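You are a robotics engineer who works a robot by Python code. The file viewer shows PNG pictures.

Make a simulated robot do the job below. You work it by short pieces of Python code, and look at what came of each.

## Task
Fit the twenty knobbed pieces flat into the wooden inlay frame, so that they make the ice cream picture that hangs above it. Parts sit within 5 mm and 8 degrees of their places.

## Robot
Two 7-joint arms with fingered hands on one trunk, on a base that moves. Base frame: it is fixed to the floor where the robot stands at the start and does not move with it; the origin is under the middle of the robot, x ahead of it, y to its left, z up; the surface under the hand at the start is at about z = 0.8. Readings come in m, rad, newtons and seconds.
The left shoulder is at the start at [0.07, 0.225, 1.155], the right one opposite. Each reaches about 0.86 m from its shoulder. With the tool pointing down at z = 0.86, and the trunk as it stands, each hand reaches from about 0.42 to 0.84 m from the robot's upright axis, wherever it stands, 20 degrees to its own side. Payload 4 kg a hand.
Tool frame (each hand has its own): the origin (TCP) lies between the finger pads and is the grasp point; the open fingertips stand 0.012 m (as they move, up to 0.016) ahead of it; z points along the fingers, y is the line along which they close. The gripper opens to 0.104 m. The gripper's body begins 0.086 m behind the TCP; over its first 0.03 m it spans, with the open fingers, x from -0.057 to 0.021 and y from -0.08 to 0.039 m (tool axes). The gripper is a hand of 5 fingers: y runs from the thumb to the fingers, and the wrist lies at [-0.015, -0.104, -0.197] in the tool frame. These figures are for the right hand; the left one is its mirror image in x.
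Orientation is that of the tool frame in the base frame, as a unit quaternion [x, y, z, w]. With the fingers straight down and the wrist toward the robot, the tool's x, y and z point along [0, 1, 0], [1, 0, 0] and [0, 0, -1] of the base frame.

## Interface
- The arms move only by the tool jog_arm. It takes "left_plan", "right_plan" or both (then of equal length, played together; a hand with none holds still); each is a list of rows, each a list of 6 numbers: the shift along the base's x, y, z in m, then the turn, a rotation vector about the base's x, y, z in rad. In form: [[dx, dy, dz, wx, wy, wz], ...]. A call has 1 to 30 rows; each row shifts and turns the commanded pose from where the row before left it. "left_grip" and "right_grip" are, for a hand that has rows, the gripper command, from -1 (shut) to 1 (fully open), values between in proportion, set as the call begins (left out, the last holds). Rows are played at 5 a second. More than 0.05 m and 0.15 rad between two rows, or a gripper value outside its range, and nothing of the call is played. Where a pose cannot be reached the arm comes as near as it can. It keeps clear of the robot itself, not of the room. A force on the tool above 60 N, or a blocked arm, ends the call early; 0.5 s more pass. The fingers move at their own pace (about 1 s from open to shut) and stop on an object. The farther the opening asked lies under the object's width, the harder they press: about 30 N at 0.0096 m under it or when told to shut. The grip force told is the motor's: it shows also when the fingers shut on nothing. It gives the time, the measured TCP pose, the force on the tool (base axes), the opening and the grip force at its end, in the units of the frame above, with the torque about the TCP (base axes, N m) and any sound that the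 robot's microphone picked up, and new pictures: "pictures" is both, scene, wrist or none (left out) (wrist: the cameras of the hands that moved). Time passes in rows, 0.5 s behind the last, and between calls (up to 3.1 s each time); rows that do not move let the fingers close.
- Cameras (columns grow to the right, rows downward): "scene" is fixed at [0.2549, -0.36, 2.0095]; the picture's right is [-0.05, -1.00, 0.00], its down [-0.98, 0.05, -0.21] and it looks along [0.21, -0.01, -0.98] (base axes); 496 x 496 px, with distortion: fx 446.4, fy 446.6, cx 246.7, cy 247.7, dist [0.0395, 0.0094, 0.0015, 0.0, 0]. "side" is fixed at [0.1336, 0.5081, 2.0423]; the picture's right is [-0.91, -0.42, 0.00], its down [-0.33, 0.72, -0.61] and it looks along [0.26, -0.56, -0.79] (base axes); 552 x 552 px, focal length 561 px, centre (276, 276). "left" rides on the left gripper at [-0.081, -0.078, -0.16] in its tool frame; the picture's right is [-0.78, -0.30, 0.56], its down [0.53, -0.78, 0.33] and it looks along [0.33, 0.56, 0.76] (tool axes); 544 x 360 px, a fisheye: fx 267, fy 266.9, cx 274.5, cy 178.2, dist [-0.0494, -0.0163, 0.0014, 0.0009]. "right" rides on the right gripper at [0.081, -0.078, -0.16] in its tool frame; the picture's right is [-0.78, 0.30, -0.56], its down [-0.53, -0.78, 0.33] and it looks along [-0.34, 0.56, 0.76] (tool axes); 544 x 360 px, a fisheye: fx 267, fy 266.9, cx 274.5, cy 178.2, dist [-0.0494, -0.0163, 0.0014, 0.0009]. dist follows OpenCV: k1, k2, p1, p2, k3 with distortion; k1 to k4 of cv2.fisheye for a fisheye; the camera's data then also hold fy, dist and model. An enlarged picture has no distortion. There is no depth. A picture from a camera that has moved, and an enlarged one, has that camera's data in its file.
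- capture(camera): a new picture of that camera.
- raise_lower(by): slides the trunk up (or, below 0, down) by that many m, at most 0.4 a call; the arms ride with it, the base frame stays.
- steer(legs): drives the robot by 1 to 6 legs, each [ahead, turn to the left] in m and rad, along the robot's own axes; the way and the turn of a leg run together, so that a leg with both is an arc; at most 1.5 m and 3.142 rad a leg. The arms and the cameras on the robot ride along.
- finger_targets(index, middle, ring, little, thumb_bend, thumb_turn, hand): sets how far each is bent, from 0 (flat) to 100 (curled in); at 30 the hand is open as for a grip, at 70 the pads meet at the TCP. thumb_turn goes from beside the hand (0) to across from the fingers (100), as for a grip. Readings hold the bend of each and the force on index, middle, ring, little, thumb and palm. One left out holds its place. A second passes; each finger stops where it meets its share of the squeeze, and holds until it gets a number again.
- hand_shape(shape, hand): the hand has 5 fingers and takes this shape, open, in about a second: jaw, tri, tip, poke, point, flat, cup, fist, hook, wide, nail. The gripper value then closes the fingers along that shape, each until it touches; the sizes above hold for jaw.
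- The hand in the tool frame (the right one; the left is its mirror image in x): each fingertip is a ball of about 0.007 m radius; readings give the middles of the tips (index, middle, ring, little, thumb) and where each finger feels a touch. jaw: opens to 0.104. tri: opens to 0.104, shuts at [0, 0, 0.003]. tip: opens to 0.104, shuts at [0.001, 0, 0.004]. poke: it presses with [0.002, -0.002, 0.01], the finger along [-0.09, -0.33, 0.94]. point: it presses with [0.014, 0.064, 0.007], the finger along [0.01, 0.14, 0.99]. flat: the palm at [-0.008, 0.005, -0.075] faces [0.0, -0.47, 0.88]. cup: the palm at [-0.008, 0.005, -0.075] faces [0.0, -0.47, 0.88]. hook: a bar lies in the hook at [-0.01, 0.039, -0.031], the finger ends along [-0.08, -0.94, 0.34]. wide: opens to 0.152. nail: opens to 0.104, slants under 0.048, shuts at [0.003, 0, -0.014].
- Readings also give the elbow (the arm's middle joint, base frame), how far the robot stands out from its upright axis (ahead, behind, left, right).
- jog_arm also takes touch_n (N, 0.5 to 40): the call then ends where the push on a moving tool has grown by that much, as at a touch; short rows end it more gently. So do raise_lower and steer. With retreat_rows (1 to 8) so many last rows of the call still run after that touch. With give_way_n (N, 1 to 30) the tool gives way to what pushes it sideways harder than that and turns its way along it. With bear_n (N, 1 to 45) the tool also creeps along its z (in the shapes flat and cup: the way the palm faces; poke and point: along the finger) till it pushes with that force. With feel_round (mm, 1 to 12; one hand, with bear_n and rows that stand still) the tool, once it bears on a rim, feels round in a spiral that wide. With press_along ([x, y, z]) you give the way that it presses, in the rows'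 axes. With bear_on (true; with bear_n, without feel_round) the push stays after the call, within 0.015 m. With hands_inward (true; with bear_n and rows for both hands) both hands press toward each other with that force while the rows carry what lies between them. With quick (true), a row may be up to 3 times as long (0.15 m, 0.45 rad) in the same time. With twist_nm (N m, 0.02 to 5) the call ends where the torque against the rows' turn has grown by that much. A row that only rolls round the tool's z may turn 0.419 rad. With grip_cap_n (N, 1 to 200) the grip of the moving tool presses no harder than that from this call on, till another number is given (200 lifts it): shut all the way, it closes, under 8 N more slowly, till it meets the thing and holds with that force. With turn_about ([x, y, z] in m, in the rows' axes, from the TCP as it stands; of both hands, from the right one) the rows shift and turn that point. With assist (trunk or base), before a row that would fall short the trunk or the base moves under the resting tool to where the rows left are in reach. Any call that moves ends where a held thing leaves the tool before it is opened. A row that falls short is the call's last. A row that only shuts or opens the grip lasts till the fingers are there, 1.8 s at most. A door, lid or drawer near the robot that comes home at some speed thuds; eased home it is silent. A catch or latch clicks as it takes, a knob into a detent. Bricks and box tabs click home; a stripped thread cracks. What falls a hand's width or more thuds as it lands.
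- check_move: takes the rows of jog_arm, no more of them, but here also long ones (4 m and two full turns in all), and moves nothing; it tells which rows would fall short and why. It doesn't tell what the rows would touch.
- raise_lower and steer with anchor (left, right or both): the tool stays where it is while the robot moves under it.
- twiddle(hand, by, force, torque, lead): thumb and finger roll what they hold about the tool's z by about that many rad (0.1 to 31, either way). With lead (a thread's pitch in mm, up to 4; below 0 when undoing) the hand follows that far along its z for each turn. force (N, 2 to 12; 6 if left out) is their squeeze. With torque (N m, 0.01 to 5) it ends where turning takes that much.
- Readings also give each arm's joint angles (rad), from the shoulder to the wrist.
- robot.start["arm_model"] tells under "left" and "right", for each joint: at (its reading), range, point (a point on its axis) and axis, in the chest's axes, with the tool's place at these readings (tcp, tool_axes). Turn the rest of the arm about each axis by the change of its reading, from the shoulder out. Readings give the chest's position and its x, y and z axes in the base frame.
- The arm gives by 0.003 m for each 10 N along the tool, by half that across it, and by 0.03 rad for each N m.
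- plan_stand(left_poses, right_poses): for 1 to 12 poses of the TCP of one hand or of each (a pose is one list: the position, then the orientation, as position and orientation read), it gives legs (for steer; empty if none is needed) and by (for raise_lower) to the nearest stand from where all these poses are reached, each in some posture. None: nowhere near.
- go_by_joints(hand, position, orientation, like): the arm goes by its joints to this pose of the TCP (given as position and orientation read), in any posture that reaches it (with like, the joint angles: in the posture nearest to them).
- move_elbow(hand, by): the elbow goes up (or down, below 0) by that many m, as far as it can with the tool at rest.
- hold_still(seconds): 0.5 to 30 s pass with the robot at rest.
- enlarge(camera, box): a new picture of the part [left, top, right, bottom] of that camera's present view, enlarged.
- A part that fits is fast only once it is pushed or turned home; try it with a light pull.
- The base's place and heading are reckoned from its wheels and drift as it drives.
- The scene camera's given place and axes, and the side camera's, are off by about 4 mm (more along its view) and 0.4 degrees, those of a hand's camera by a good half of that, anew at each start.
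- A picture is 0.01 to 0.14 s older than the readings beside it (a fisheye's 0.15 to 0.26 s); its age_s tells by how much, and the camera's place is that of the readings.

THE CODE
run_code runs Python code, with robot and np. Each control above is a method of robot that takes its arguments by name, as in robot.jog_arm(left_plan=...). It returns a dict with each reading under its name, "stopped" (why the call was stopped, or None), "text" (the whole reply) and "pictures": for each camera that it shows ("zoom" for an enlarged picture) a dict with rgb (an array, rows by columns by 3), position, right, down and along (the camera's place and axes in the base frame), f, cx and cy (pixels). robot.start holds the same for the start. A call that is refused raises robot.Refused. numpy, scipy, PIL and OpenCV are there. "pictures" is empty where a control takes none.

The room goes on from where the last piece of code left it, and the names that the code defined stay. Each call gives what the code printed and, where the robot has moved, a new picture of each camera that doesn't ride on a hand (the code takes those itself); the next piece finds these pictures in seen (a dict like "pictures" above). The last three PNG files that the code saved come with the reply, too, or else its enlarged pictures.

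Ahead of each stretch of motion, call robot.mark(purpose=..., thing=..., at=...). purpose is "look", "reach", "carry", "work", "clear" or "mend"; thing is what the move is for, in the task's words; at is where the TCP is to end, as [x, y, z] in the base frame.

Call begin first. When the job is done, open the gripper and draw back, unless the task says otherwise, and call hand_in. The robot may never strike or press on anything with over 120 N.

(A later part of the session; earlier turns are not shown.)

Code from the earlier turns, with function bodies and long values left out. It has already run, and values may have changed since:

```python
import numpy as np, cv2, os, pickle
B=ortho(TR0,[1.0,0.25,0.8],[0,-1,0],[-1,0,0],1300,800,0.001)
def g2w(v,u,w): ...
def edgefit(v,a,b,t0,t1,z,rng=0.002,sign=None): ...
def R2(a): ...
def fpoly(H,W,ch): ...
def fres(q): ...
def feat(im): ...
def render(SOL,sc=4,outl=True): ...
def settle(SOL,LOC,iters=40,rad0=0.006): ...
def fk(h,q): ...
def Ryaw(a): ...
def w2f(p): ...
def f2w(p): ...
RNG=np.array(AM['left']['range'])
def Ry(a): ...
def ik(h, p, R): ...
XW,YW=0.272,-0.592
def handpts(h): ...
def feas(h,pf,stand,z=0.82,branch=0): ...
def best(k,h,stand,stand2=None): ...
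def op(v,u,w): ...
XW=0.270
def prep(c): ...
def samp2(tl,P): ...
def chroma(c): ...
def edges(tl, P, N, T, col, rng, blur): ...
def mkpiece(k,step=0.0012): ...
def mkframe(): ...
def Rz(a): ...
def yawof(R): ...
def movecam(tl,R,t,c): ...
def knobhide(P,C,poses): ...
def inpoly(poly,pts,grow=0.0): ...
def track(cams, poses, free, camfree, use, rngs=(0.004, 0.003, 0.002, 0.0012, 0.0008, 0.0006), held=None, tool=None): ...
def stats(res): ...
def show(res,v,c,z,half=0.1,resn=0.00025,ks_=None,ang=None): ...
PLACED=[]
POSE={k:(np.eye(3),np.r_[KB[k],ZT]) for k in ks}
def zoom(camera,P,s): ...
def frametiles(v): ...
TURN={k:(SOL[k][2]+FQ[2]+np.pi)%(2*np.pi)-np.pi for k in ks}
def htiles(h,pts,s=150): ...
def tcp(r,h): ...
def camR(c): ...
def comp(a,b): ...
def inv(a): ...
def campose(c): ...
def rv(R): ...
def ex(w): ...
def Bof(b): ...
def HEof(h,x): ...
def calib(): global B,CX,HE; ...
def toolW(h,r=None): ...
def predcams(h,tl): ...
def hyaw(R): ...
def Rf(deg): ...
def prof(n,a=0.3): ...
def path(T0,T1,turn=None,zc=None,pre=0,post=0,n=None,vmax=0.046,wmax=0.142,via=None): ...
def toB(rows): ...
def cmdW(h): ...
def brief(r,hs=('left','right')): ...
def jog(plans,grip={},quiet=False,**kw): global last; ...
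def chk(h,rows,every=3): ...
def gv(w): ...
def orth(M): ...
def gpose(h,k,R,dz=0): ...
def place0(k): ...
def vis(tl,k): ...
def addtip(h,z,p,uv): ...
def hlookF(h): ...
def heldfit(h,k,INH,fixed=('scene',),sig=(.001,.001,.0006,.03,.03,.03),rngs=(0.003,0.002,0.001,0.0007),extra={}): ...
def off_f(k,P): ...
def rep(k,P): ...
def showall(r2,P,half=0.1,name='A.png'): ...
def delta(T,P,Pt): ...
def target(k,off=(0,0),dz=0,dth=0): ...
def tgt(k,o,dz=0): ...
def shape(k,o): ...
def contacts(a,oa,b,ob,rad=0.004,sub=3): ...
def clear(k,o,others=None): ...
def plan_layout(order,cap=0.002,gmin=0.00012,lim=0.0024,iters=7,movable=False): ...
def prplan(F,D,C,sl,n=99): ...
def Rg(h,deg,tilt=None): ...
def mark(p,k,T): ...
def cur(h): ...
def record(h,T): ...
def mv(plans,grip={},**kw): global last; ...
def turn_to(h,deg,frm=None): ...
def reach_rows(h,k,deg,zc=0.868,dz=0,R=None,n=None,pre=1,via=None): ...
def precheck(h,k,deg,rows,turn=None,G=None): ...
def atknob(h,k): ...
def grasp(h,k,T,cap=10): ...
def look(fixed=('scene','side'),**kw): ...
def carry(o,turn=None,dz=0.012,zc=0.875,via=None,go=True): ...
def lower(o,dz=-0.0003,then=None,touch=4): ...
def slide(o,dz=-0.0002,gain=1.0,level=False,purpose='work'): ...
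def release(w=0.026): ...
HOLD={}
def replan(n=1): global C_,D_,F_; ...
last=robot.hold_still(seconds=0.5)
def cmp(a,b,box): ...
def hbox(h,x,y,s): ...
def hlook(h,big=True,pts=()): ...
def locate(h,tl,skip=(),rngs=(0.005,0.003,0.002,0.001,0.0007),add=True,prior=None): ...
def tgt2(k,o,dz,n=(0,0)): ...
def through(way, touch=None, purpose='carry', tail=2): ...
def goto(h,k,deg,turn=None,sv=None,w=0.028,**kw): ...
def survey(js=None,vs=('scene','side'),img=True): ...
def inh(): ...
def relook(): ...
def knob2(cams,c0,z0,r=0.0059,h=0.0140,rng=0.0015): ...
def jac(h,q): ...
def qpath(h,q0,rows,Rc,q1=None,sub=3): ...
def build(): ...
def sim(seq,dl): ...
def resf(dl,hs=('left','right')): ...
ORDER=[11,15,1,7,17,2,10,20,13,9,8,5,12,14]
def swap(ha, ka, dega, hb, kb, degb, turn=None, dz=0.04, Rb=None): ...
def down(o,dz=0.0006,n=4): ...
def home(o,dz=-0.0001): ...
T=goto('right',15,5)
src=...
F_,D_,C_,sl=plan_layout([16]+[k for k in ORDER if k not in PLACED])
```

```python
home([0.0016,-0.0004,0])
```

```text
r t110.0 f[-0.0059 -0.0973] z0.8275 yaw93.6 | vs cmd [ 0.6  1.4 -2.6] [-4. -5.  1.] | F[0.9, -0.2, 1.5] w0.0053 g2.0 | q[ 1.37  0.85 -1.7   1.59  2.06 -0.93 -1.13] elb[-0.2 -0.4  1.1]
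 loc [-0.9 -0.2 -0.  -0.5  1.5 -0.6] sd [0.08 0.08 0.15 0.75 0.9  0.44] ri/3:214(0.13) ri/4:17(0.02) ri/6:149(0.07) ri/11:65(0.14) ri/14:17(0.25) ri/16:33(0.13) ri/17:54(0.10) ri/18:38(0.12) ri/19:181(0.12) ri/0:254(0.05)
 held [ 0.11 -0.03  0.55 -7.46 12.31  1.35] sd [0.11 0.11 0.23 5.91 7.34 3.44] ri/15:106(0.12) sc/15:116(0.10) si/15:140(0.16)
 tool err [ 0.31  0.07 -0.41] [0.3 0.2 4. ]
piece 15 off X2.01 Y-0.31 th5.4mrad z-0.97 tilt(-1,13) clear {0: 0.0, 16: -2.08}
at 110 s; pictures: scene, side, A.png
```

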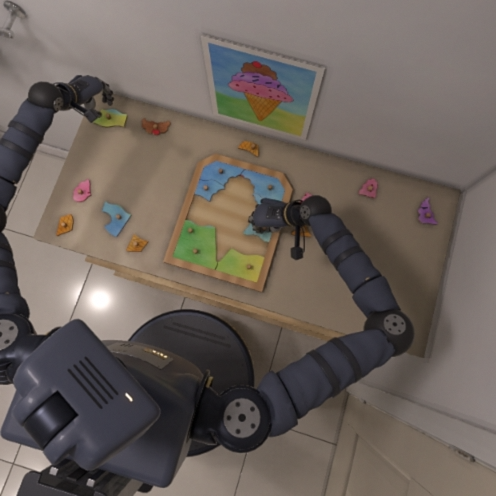

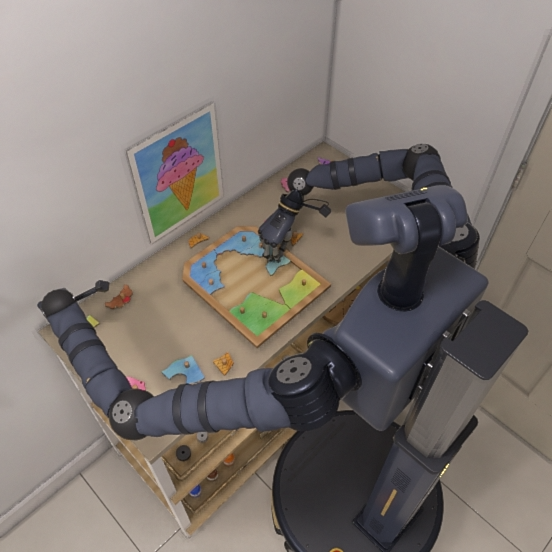

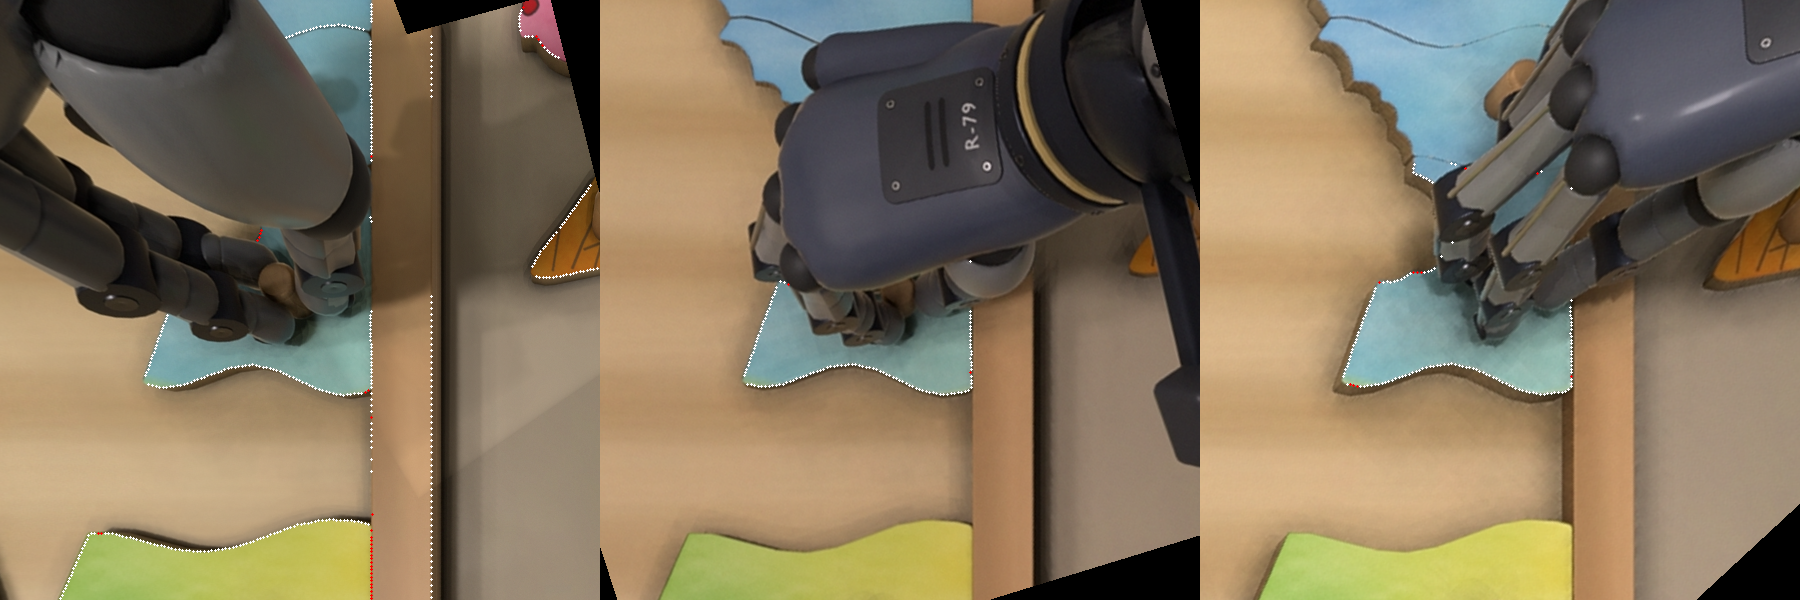

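```python
POSE[16]=tgt(16,np.array([0.0011,-0.0004,0.003]))
release()
T=swap('right',17,60,'left',1,-10); replan()
```

```text
leave every row is in reach
 loc [ 0.9  0.6  0.5 -1.5  0.6  1.2] sd [0.27 0.23 0.37 3.36 4.97 1.77] le/1:184(0.03) le/2:129(0.18)
 r t113.6 f[ 0.0275 -0.1995] z0.8574 yaw60.1 | vs cmd [ 1.5 -0.4 -3. ] [-2. -1.  1.] | F[0.2, -0.1, -0.5] w0.0263 g0.0 | q[ 1.45  1.11 -1.73  1.69  1.86 -0.74 -0.64] elb[-0.27 -0.46  1.13]
 l t113.6 f[0.1876 0.4315] z0.8198 yaw-9.9 | vs cmd [ 0.4 -1.6  0.7] [-3. -6.  3.] | F[0.4, 0.1, 0.2] w0.0273 g0.0 | q[ 1.02  0.73 -0.94  1.01  1.13 -0.89 -0.05] elb[-0.23  0.49  1.03]
 loc [ 0.6  1.2 -0.2 -0.9  0.1  0.9] sd [0.27 0.1  0.57 4.26 5.65 1.88] le/1:127(0.06) le/2:146(0.15)
 knob in tool [ 1.8 -0.1 14.2]
check 1 every row is in reach
  frame chg [0.   0.01 0.01] sc/0:466(0.09) si/0:613(0.05)
  piece 16 off X1.37 Y-0.37 th3.9mrad z-1.15 tilt(-0,-1) chg [0.3 0.  0.9] sd [0.06 0.06 0.18 4.07] 
  piece 15 off X2.28 Y-0.58 th6.6mrad z-1.16 tilt(-2,-1) chg [ 0.3 -0.3  1.2] sd [0.05 0.05 0.14 2.18] 
  offs {18: [0.4, -0.5, 1.6], 16: [1.4, -0.4, 3.9], 19: [-0.3, 0.5, -4.8], 4: [0.7, 0.1, -1.2], 6: [-1.4, 0.4, -3.0], 3: [-0.4, -0.8, -2.2], 11: [0.8, 0.5, -0.7], 15: [2.3, -0.6, 6.6]}
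 1 final [ 0.  -0.3  0. ] drop [0.7 1.  0. ] clear 1.55
 clearances {1: 1.5, 7: 1.5, 17: 2.0, 2: 0.8, 10: 2.0, 20: 2.0, 13: 1.6, 9: 2.0, 8: 1.6, 5: 1.2, 12: 1.0, 14: 1.6} slack 0.00
at 114 s; pictures: scene, side, B.png
```

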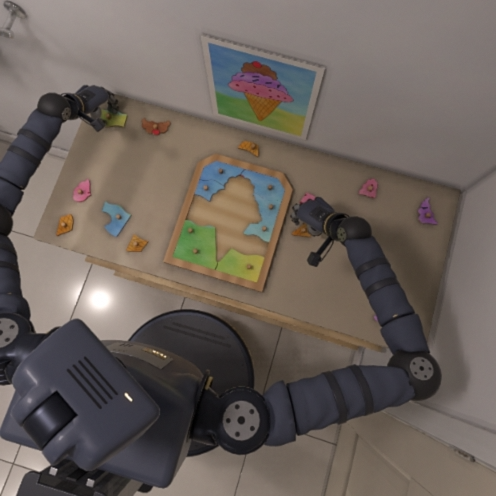

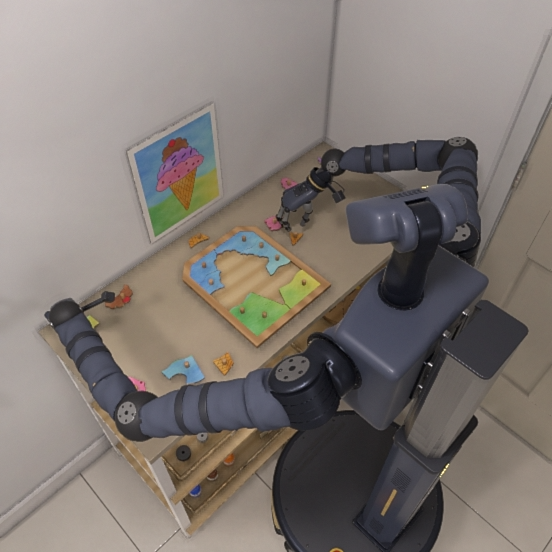

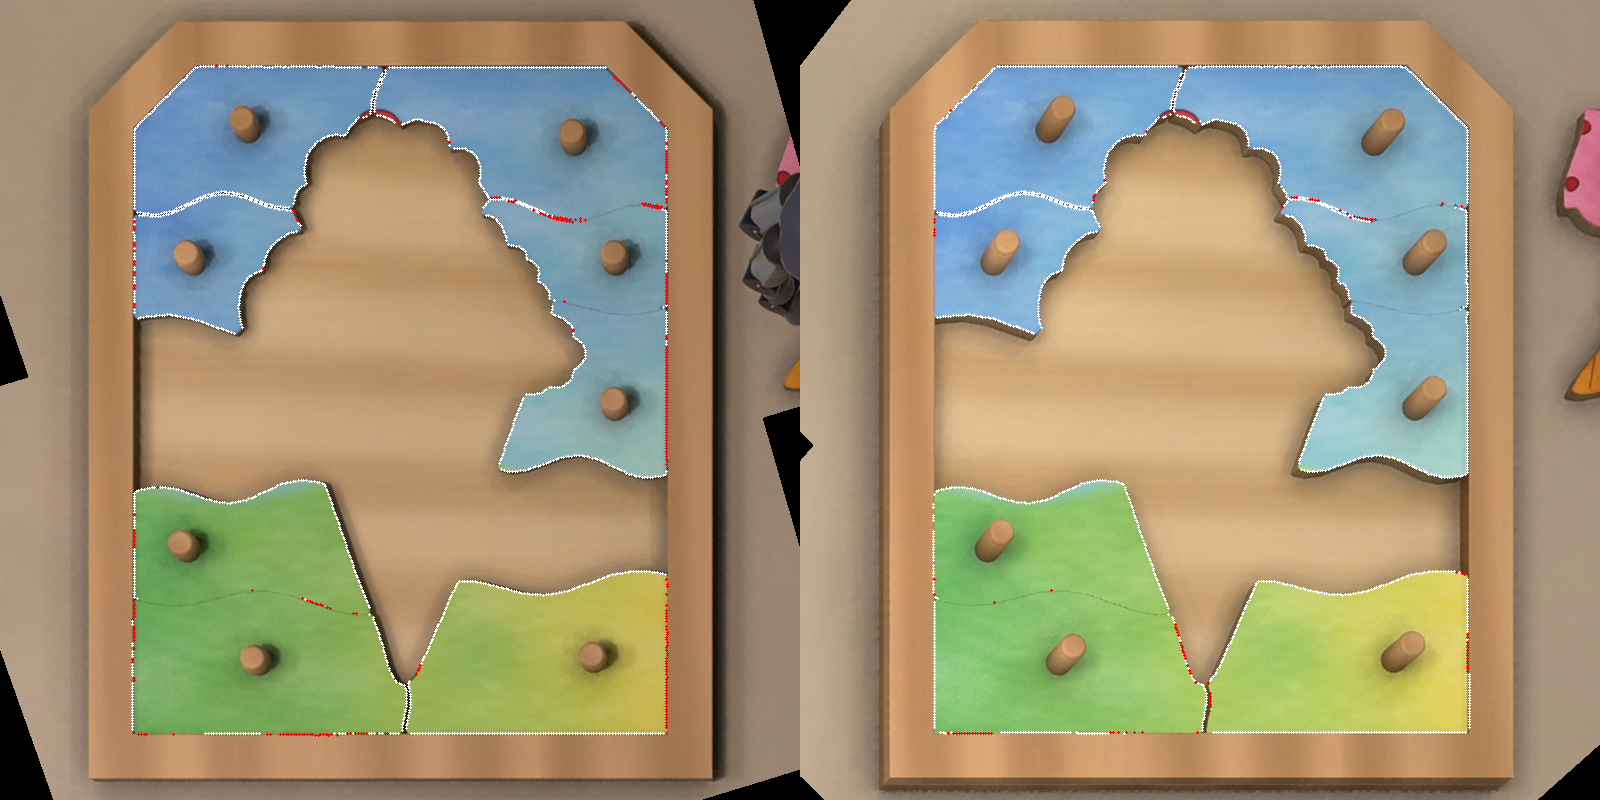

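```python
src=open('lib6.py').read().replace("else: d[:2]*=0.8","else: d[:2]*=0.65").replace("def grasp(h,k,T,cap=7,g=-1)","def grasp(h,k,T,cap=9,g=gv(0.0027))").replace("r2=r2); calib(); pass","r2=r2); calib(); Image.fromarray(show(r2,h,P[1],P[1][2],0.06,0.0005)).save('C.png')")
open('lib6.py','w').write(src); exec(src)
grasp('left',1,T)
if carry(D_[1],dz=0.013): look()
inh()
```

```text
l t116.3 f[0.1885 0.4321] z0.8201 yaw-9.9 | vs cmd [ 1.1 -2.   1. ] [-6. -5.  3.] | F[-0.2, 0.0, -0.5] w0.0056 g5.7 | q[ 1.02  0.73 -0.94  1.    1.14 -0.89 -0.06] elb[-0.22  0.49  1.03]
 fingers [2.8, 3.0, 0.1, 0.0, 3.5, 0.0]
 loc [ 0.  -0.1  0.1 -0.2 -0.  -0.1] sd [0.27 0.28 0.38 1.74 1.97 1.71] le/2:155(0.15)
 piece moved [ 1.6  0.   0.   3.4 11.1 -5.4] le/1:132(0.03) in tool [ 1.9  1.3 14.3]
17 every row is in reach
 l t120.4 f[-0.06   -0.0712] z0.8383 yaw-16.5 | vs cmd [ 0.1 -1.  -1.8] [-6.  4. -5.] | F[-0.4, 0.1, 0.8] w0.0035 g2.1 | q[ 0.92  0.04 -1.35  1.79  0.31 -1.61  1.18] elb[-0.18  0.28  0.96]
 fingers [1.8, 2.6, 0.0, 0.1, 2.1, 0.1]
 loc [ 0.3 -0.8 -0.2  0.3 -0.3 -2. ] sd [0.1  0.09 0.13 1.14 1.17 0.55] le/3:148(0.18) le/6:80(0.06) le/14:85(0.22) le/15:64(0.23) le/16:55(0.22) le/17:87(0.08) le/18:76(0.10) le/19:64(0.18) le/0:120(0.22)
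 held [ 1.000e-02  8.000e-02  3.000e-02  1.476e+01  7.070e+00 -3.400e-01] sd [ 0.27  0.11  0.45 13.05 16.47  8.76] le/1:102(0.02) sc/1:16(0.14)
 tool err [-0.13 -0.49 -1.15] [ 0.2  7.5 -6.5]
piece 1 off X0.49 Y0.62 th-6.9mrad z10.86 tilt(5,-7) clear {0: 1.06, 3: 1.19, 15: 1.92}
in hand [ 1.9  1.3 14.3] [  -7.   40. -999.] [[-0.0088, 0.0069, 0.0039], [0.0082, 0.0096, 0.0037], [0.0004, -0.0108, 0.0041]]
at 120 s; pictures: scene, side, C.png, A.png
```

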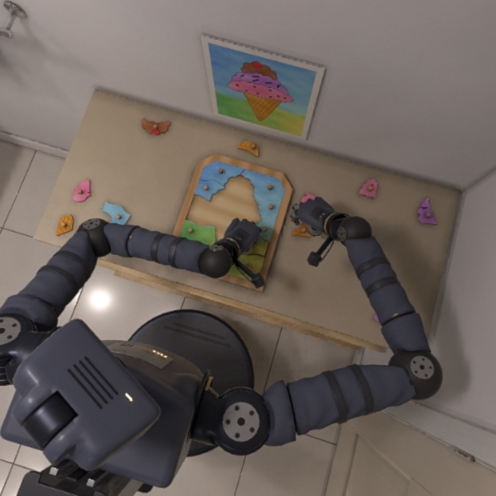

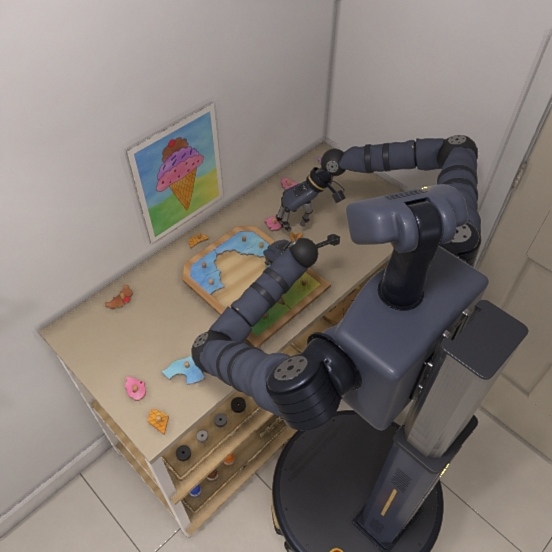

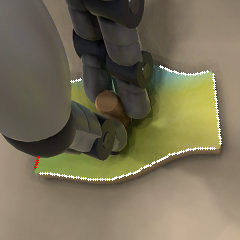

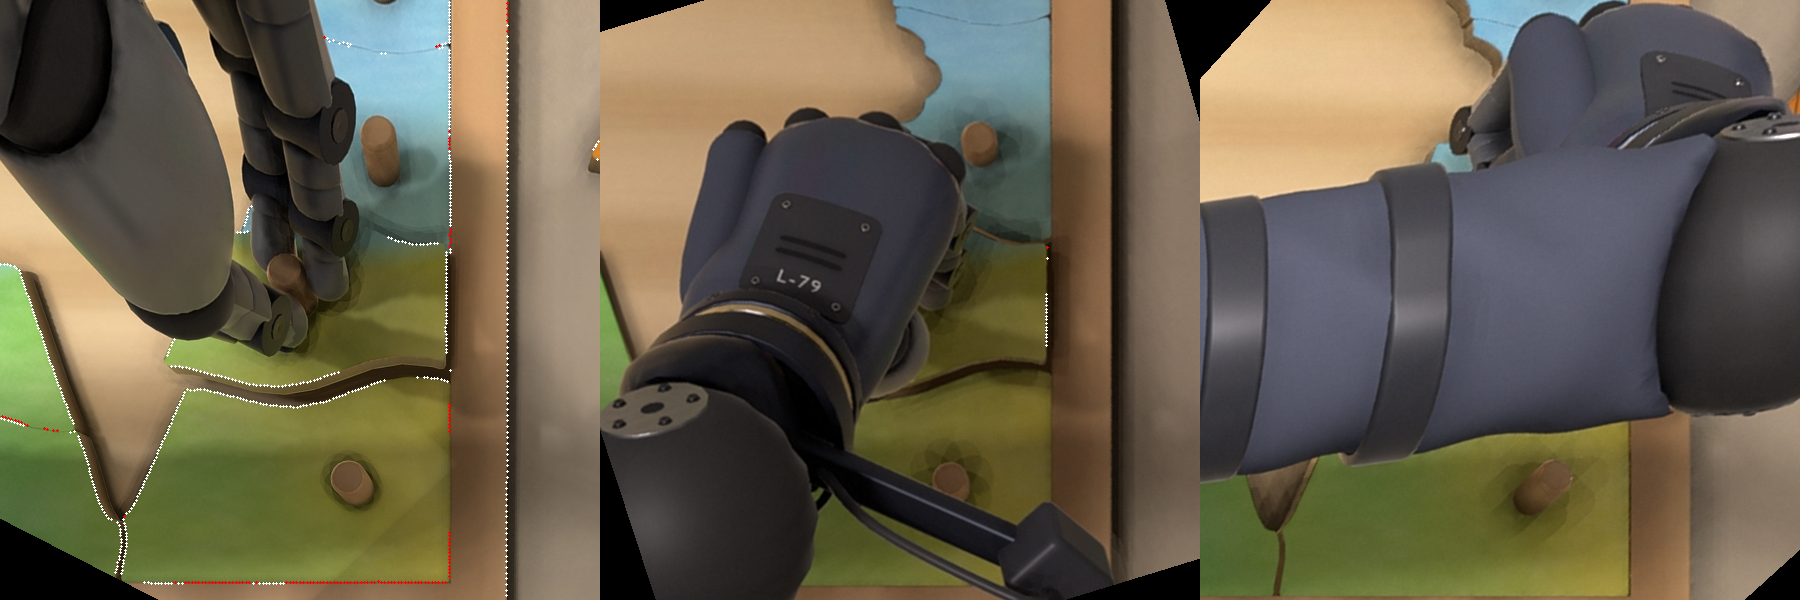

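```python
down([0.0008,0.001,0]); inh()
```

```text
l t121.8 f[-0.059  -0.0707] z0.8290 yaw-15.8 | vs cmd [ 0.8 -1.2  0.1] [-7. -1. -1.] | F[0.4, 0.2, -0.7] w0.0035 g1.9 | q[ 0.9   0.05 -1.37  1.78  0.28 -1.59  1.19] elb[-0.18  0.28  0.96]
 loc [-0.2  0.3  0.4  2.2 -1.4 -0.2] sd [0.09 0.07 0.12 1.16 1.1  0.56] le/3:131(0.11) le/6:77(0.05) le/14:93(0.14) le/15:70(0.26) le/16:40(0.26) le/17:87(0.12) le/18:73(0.08) le/19:55(0.19) le/0:149(0.16)
 held [-0.06  0.06  0.1   2.03 -1.36 -0.41] sd [ 0.24  0.1   0.4  10.51 10.79  6.74] le/1:122(0.02) sc/1:22(0.14)
 tool err [-0.23 -0.12  0.21] [ 2.5 -4.9  1.1]
piece 1 off X0.56 Y0.95 th0.7mrad z-0.07 tilt(-5,-5) clear {0: 1.44, 3: 1.37, 15: 1.74}
 DOWN ok
in hand [ 1.9  1.2 14.2] [  -9.   41. -999.] [[-0.0088, 0.0069, 0.0039], [0.0082, 0.0096, 0.0037], [0.0004, -0.0108, 0.0041]]
at 122 s; pictures: scene, side, A.png
```

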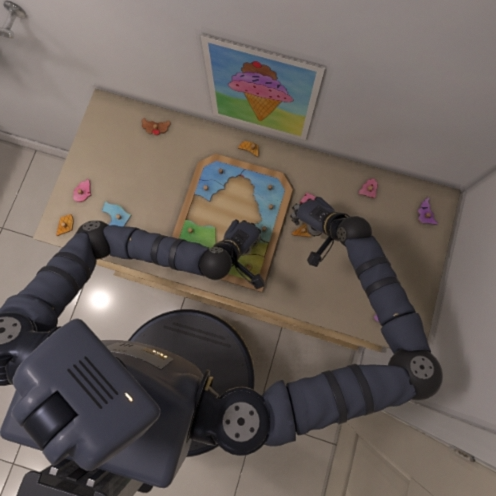

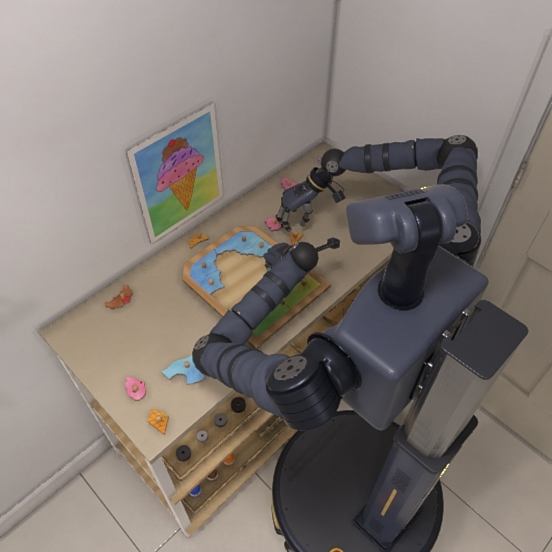

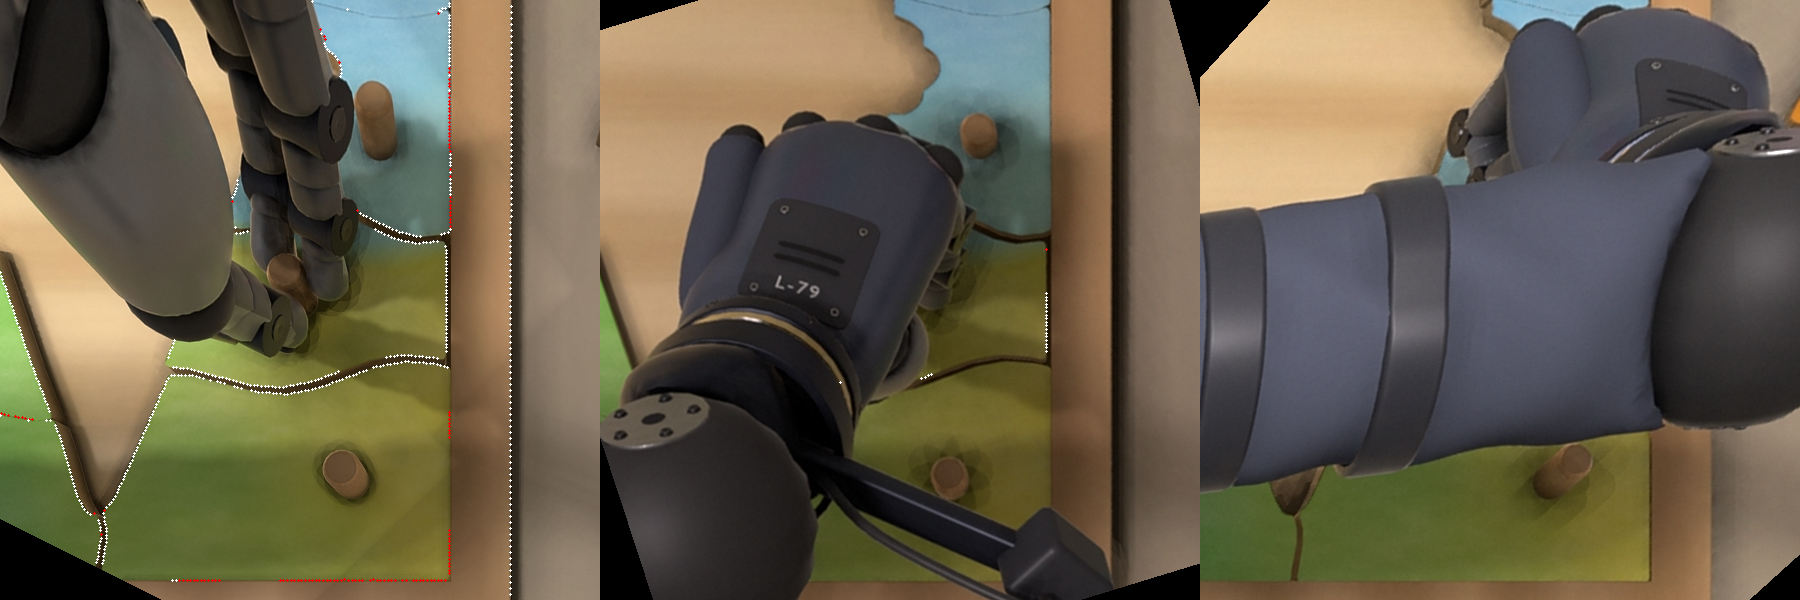

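```python
home([-0.0003,-0.0006,0])
rows,G=reach_rows('left',7,-165); precheck('left',7,-165,rows,turn=np.degrees(TURN[7])+360)
rows,G=reach_rows('left',7,40); precheck('left',7,40,rows)
print(best(7,'left',(-0.506,0.055,0.02,1.154)))
```

```text
l t122.7 f[-0.0595 -0.0714] z0.8284 yaw-15.8 | vs cmd [ 1.4 -0.6  0.5] [-7. -1. -0.] | F[-0.4, 0.5, 0.1] w0.0035 g2.2 | q[ 0.9   0.04 -1.37  1.78  0.27 -1.59  1.19] elb[-0.18  0.28  0.95]
 loc [ 0.7 -0.9 -0.9  1.  -1.5 -3.1] sd [0.14 0.1  0.14 1.36 1.09 0.6 ] le/3:54(0.08) le/6:73(0.05) le/14:93(0.18) le/15:72(0.26) le/16:40(0.27) le/17:88(0.11) le/18:74(0.07) le/19:42(0.21) le/0:151(0.17)
 held [  0.09   0.13  -0.11 -10.2    5.14   0.5 ] sd [ 0.34  0.2   0.49 15.92 12.27 12.2 ] le/1:106(0.05) sc/1:8(0.07)
 tool err [-0.08  0.24 -0.17] [-0.7 -0.2  1.1]
piece 1 off X-0.34 Y-0.21 th1.6mrad z-1.38 tilt(-4,7) clear {0: 0.26, 3: 0.76, 15: 2.99}
check 7 every row is in reach
check 7 every row is in reach
(np.float64(0.49), -165, 29)
at 123 s; pictures: scene, side, A.png
```

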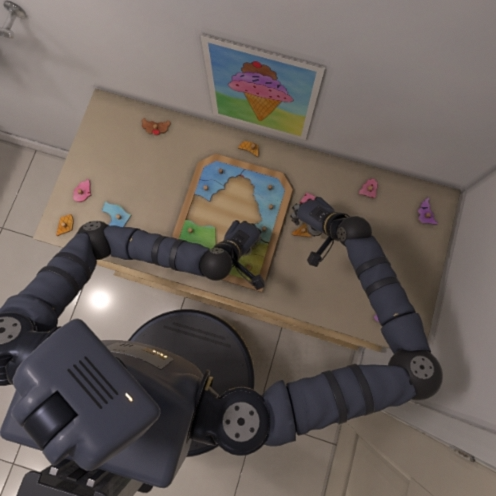

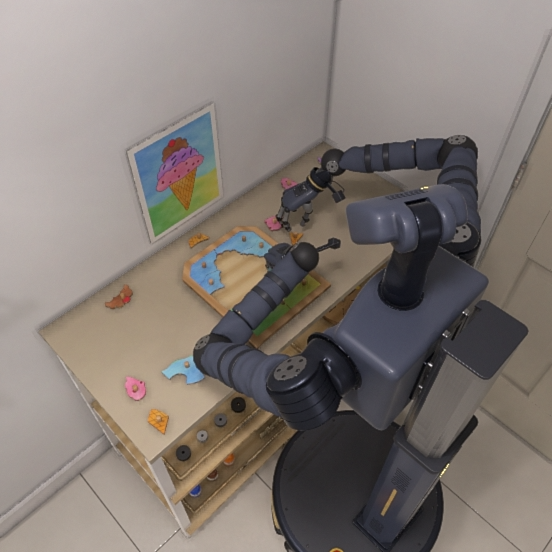

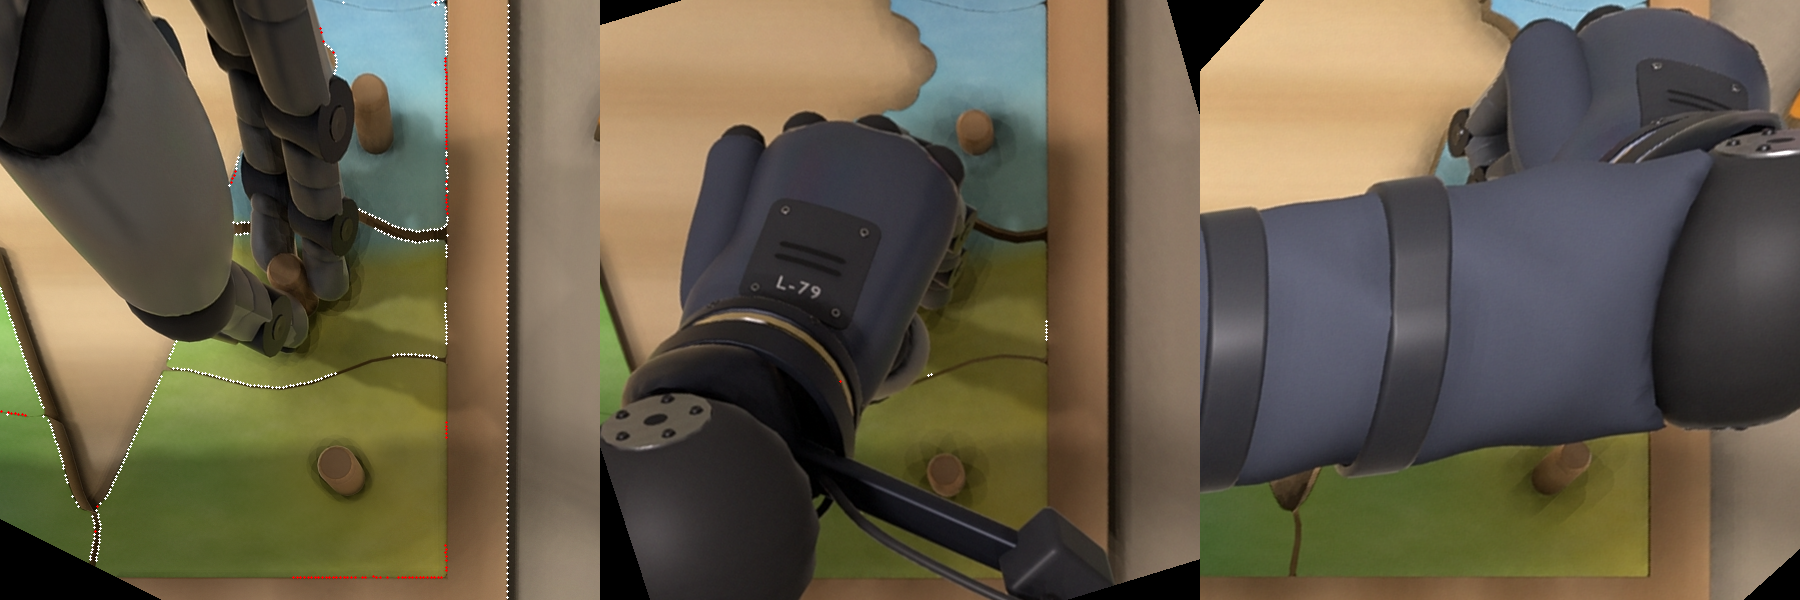

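```python
lib=r'''
def predict(h,rows,label=''):
    Rc=B[0]@np.array(last['chest axes']).T; pc=B[0]@np.array(last['chest position'])+B[1]
    Q,_=qpath(h,last[h+'_joint angles'],rows,Rc,sub=1); mg=np.minimum(Q-RNG[:,0],RNG[:,1]-Q); E=[];Wc=[]
    for q in Q:
        p,R,pts,_=fk(h,q); e=Rc@pts[3]+pc; E.append(np.r_[w2f(e),e[2]]); hp=handpts(h); Pw=w2f((hp[:,:3]@R.T+p)@Rc.T+pc)
        Wc.append([(XW-Pw[:,0]-hp[:,3]).min(),(Pw[:,1]-YW-hp[:,3]).min()])
    E=np.array(E); print(' ',label,'joint margins',np.round(mg.min(0),2),'elbow zmin %.2f Ymin %.2f'%(E[:,2].min(),E[:,1].min()),'walls',np.round(np.min(Wc,0),3),'q6 min %.2f'%abs(Q[:,5]).min()); return Q
def trial(h,k,deg,turn=None,R=None,**kw):
    rows,G=reach_rows(h,k,deg,R=R,**kw); turn_=TURN[k] if turn is None else np.radians(turn)
    TG=comp(target(k,dz=0.012),inv(comp(inv(G),POSE[k]))); al=np.vstack([rows,path(G,TG,turn=turn_,zc=0.875,pre=1,post=1)])
    print(k,deg,round(deg+np.degrees(turn_)),chk(h,al,every=max(2,len(al)//28+1))); predict(h,al)
'''
open('lib10.py','w').write(lib); exec(lib)
for d in(25,40,55): trial('left',7,d)
```

```text
7 25 -141 every row is in reach
   joint margins [1.73 0.44 1.19 0.12 1.05 0.13 1.37] elbow zmin 0.96 Ymin 0.27 walls [0.143 0.43 ] q6 min 1.03
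7 40 -126 every row is in reach
   joint margins [ 1.72  0.44  1.19  0.14  1.1  -0.03  1.33] elbow zmin 0.95 Ymin 0.27 walls [0.16 0.43] q6 min 1.07
7 55 -111 every row is in reach
   joint margins [ 1.7   0.44  1.19  0.17  1.18 -0.22  1.2 ] elbow zmin 0.94 Ymin 0.27 walls [0.183 0.43 ] q6 min 1.11
at 123 s; pictures: scene, side
```

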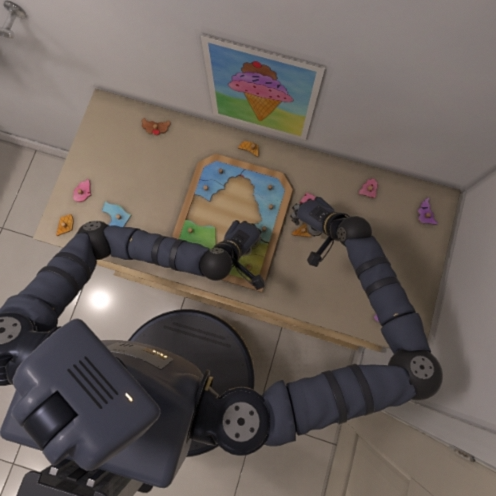

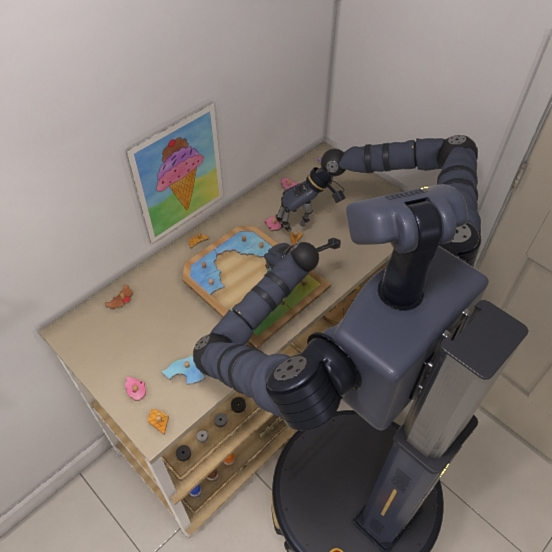

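```python
release()
T=goto('left',7,22); replan()
```

```text
check 7 every row is in reach
 l t127.3 f[-0.0847  0.2973] z0.8216 yaw21.5 | vs cmd [ 1.2 -2.5  1.2] [ 1. -3. -8.] | F[0.6, 0.2, 0.2] w0.0262 g0.0 | q[ 0.58  1.   -1.02  2.33  0.34 -1.61  1.48] elb[-0.33  0.55  1.  ]
 loc [ 0.7 -0.4  0.6 -3.9  1.6 -0.3] sd [0.07 0.08 0.14 1.22 1.18 0.79] le/2:129(0.14) le/7:140(0.05) le/8:27(0.04) le/9:128(0.12) le/11:0(0.36) le/0:94(0.04)
 knob in tool [ 2.5 -1.  16.7]
  frame chg [-0.   -0.   -0.01] sc/0:449(0.08) si/0:578(0.05)
  piece 1 off X-0.80 Y-0.58 th-5.3mrad z-0.78 tilt(-0,-1) chg [-0.5 -0.4 -7. ] sd [0.05 0.05 0.18 3.95] 
  offs {18: [0.4, -0.5, 1.4], 16: [1.4, -0.4, 3.7], 19: [-0.3, 0.5, -5.5], 4: [0.7, 0.1, -1.3], 6: [-1.4, 0.4, -3.2], 3: [-0.4, -0.8, -3.1], 11: [0.8, 0.5, -0.7], 15: [2.3, -0.6, 6.5], 1: [-0.8, -0.6, -5.3]}
 7 final [-0.7  0.4 -1.7] drop [-0.3 -1.  -1.7] clear 1.47
 clearances {7: 1.5, 17: 2.0, 2: 0.8, 10: 2.0, 20: 2.0, 13: 1.5, 9: 2.0, 8: 1.6, 5: 1.3, 12: 1.0, 14: 1.6} slack 0.00
at 127 s; pictures: scene, side, B.png
```

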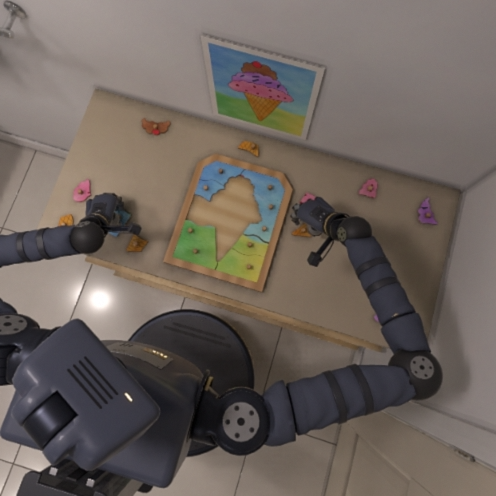

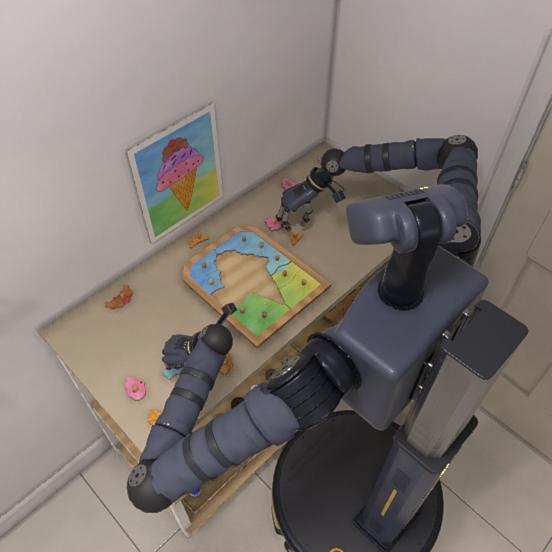

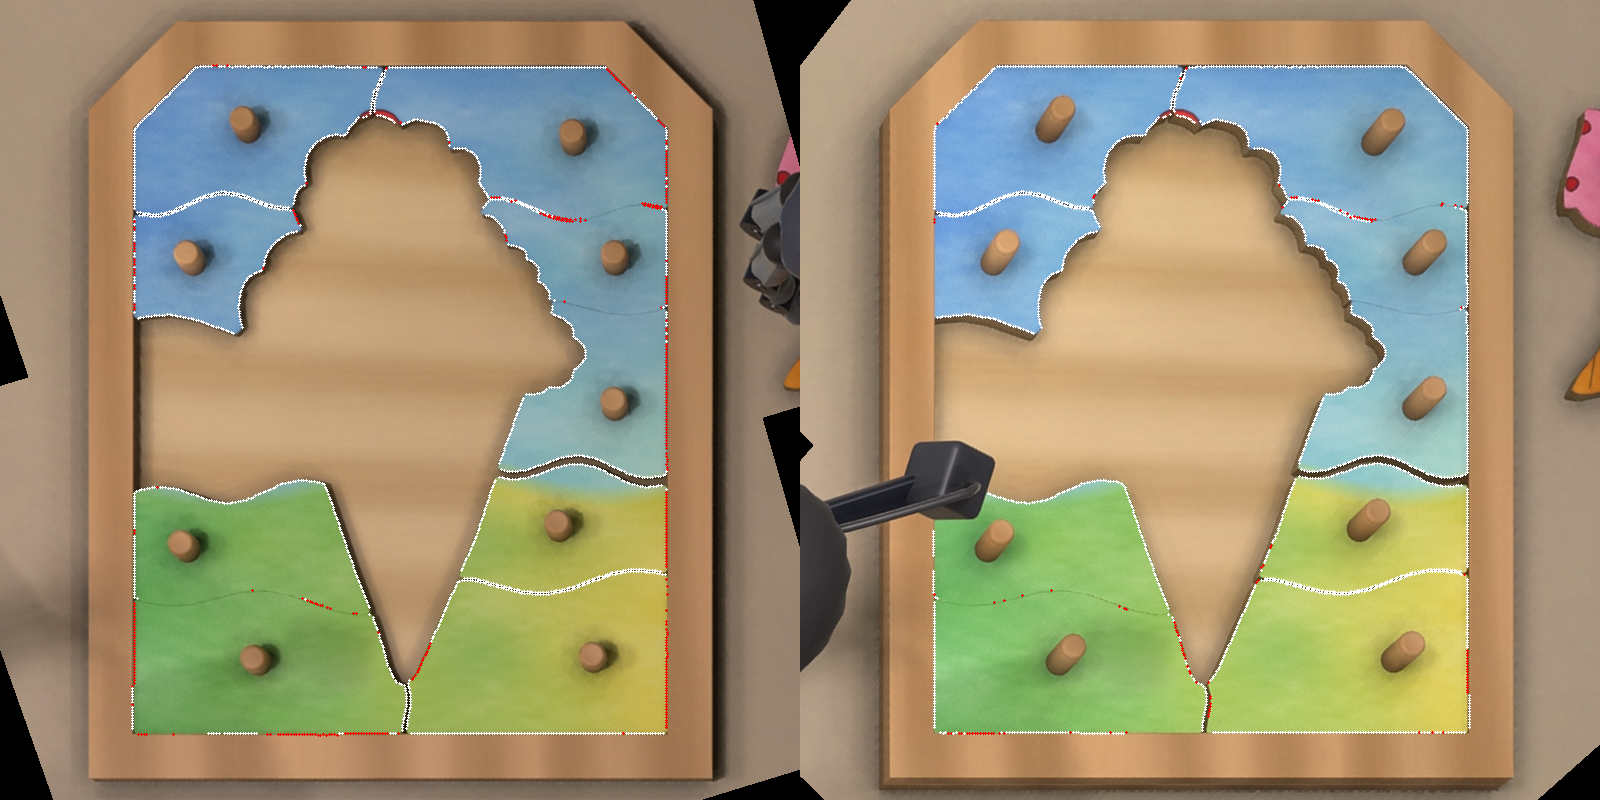

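```python
src=open('lib6.py').read().replace("g=gv(0.0027)","g=gv(0.002)"); open('lib6.py','w').write(src); exec(src)
grasp('left',7,T)
if carry(D_[7],dz=0.013): look()
inh()
```

```text
l t129.2 f[-0.0857  0.2979] z0.8193 yaw21.5 | vs cmd [ 1.  -2.8  0.4] [ 1. -3. -8.] | F[0.2, -0.4, 0.3] w0.0047 g7.2 | q[ 0.58  1.   -1.02  2.33  0.34 -1.6   1.48] elb[-0.33  0.55  1.  ]
 fingers [2.9, 3.3, 0.1, 0.0, 5.2, 0.0]
 loc [ 0.7  0.  -0.4 -0.4  0.   0.8] sd [0.09 0.1  0.16 1.2  1.16 0.82] le/2:134(0.20) le/8:26(0.06) le/9:132(0.11) le/0:85(0.04)
 piece moved [ 2.7  1.1  0.   4.4  4.5 99.7] le/7:102(0.06) in tool [ 2.4  1.6 14.9]
26 every row is in reach
 l t134.9 f[-0.0114  0.0994] z0.8407 yaw-150.3 | vs cmd [ 4.6 -2.2  0.8] [ 1.  4. -1.] | F[0.4, 0.2, -0.2] w0.0041 g9.0 | q[ 1.17  0.24 -1.23  1.1   1.78 -1.77 -1.78] elb[-0.15  0.34  1.03]
 fingers [6.3, 7.3, 0.0, 0.0, 8.2, 0.1]
 loc [ 1.2  0.7 -0.5 -3.  -1.5 -0.8] sd [0.11 0.15 0.11 1.45 1.11 0.89] le/3:114(0.09) le/4:94(0.09) le/6:50(0.28) le/9:95(0.10) le/11:116(0.06) le/19:132(0.17) le/0:248(0.04)
 held [-3.000e-02  8.700e-01  5.100e-01  3.501e+01  1.610e+00 -4.807e+01] sd [0.09 0.17 0.26 5.38 7.29 3.37] le/7:111(0.05) sc/7:81(0.13) si/7:147(0.06)
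 tool err [ 1.15  2.37 -1.11] [-3.6 -0.2  3.8]
piece 7 off X0.53 Y2.14 th-45.6mrad z11.41 tilt(26,-22) clear {0: -2.52, 6: 0.21, 11: 0.56}
in hand [ 1.5  1.5 14.4] [  28.   24. -999.] [[-0.0091, 0.006, 0.0037], [0.0079, 0.009, 0.0043], [0.0, -0.0099, 0.0029]]
at 135 s; pictures: scene, side, C.png, A.png
```

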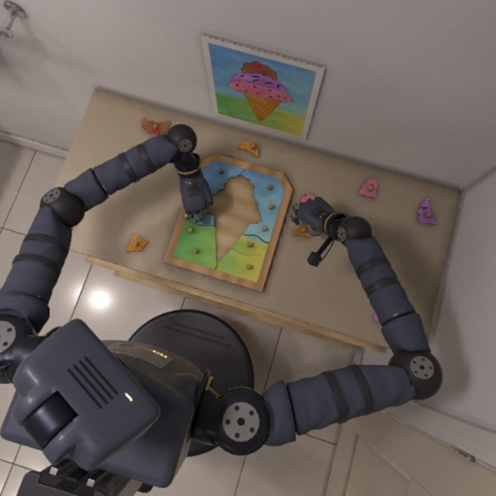

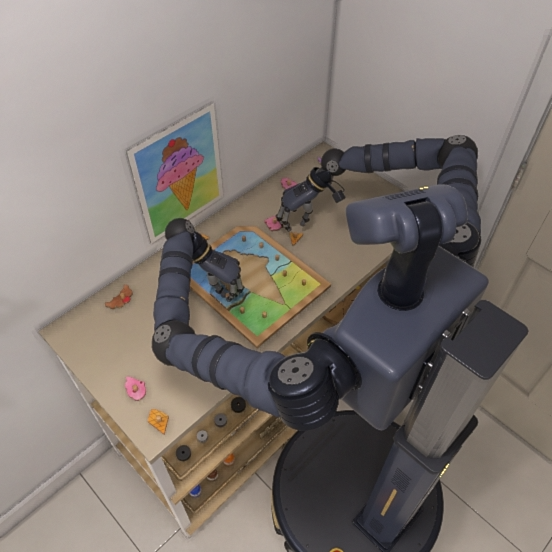

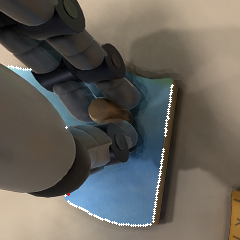

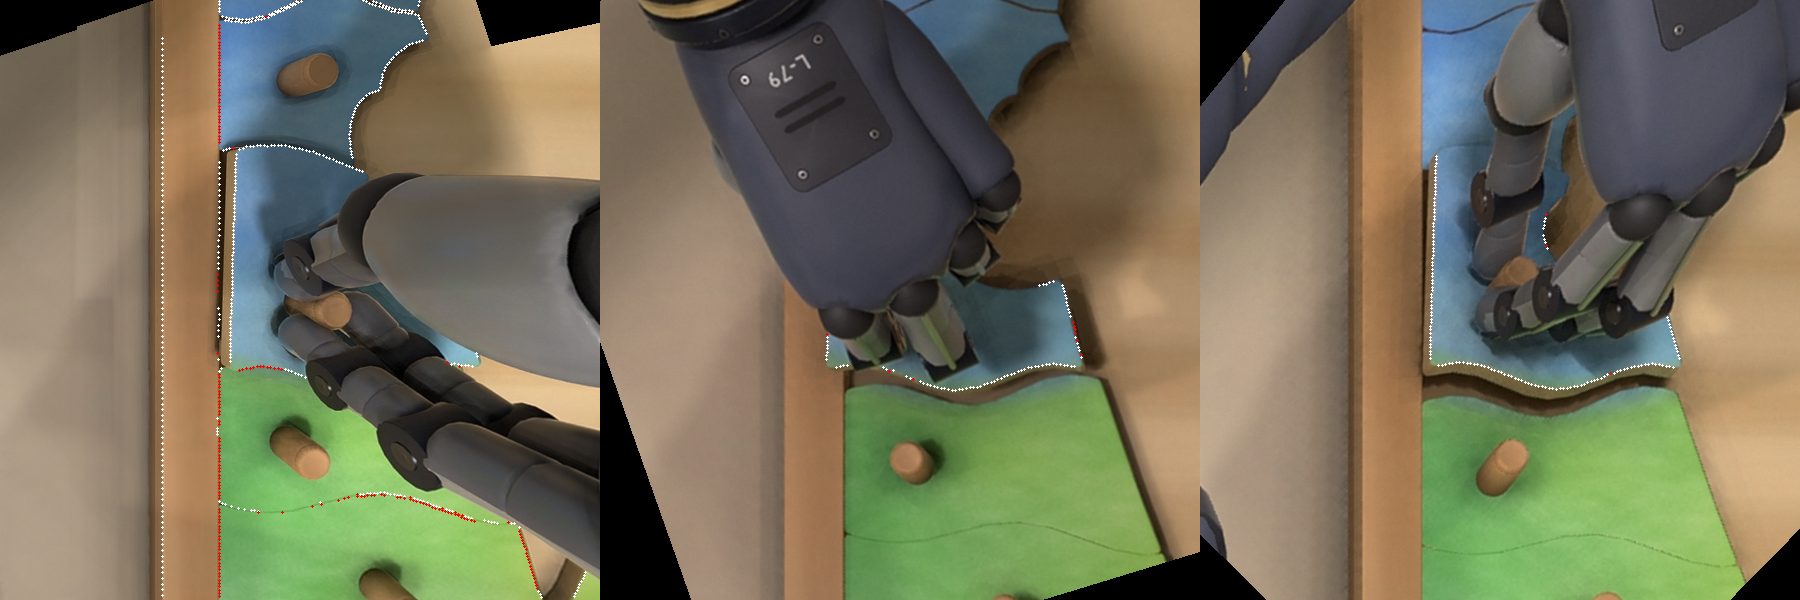

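```python
lib=r'''
def near(o,dz=0.0085):
    k=HOLD['k']; through([(tgt2(k,o,dz),2,'l')]); look()
'''
open('lib9.py','a').write(lib); exec(lib)
near(D_[7]); inh()
c=clear(7,off_f(7,HOLD['P']))
if min(c.values())>-0.5: down(D_[7],n=3)
```

```text
l t135.8 f[-0.0142  0.0973] z0.8348 yaw-148.0 | vs cmd [-1.2  1.2 -2. ] [-3.  1. -3.] | F[0.2, -0.1, -0.5] w0.0041 g8.9 | q[ 1.14  0.27 -1.22  1.16  1.77 -1.72 -1.74] elb[-0.15  0.35  1.03]
 loc [ 1.3  1.6 -0.5  0.1 -3.2 -1. ] sd [0.1  0.12 0.09 1.19 0.95 0.75] le/3:137(0.07) le/4:92(0.04) le/6:65(0.24) le/9:99(0.09) le/11:126(0.06) le/19:140(0.16) le/0:254(0.04)
 held [-0.03  0.38  0.56  3.41 -3.93  1.53] sd [0.08 0.13 0.2  4.81 6.24 2.76] le/7:122(0.04) sc/7:77(0.11) si/7:139(0.04)
 tool err [-0.99 -0.16 -0.8 ] [-0.5 -1.3 -3.6]
piece 7 off X-1.44 Y-0.80 th-3.7mrad z7.26 tilt(-4,-4) clear {0: 1.26, 6: 0.42, 11: 2.58}
in hand [ 1.1  1.4 13.8] [  30.   28. -999.] [[-0.0091, 0.006, 0.0037], [0.0079, 0.009, 0.0043], [0.0, -0.0099, 0.0029]]
 l t137.0 f[-0.0137  0.0975] z0.8266 yaw-148.0 | vs cmd [-1.8  1.7 -2.5] [ 0. -4. -5.] | F[1.2, -0.3, -0.3] w0.0041 g9.1 | q[ 1.13  0.26 -1.22  1.14  1.76 -1.71 -1.76] elb[-0.15  0.35  1.03]
 loc [ 0.9  2.4  0.3 -1.9 -1.8 -2.1] sd [0.08 0.11 0.09 1.12 0.88 0.73] le/3:138(0.08) le/4:76(0.03) le/6:67(0.30) le/9:100(0.09) le/11:126(0.05) le/19:140(0.15) le/0:247(0.04)
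 held [ -0.03   0.26   0.3    2.23 -12.46   3.68] sd [0.07 0.1  0.15 4.89 4.92 2.74] le/7:124(0.05) sc/7:84(0.07) si/7:157(0.07)
 tool err [ 0.25 -0.37 -0.51] [ 3.1 -2.3 -2.3]
piece 7 off X-0.15 Y-1.07 th-0.3mrad z-0.62 tilt(-13,-10) clear {0: 1.5, 6: 1.59, 11: 1.29}
 DOWN ok
at 137 s; pictures: scene, side, A.png
```

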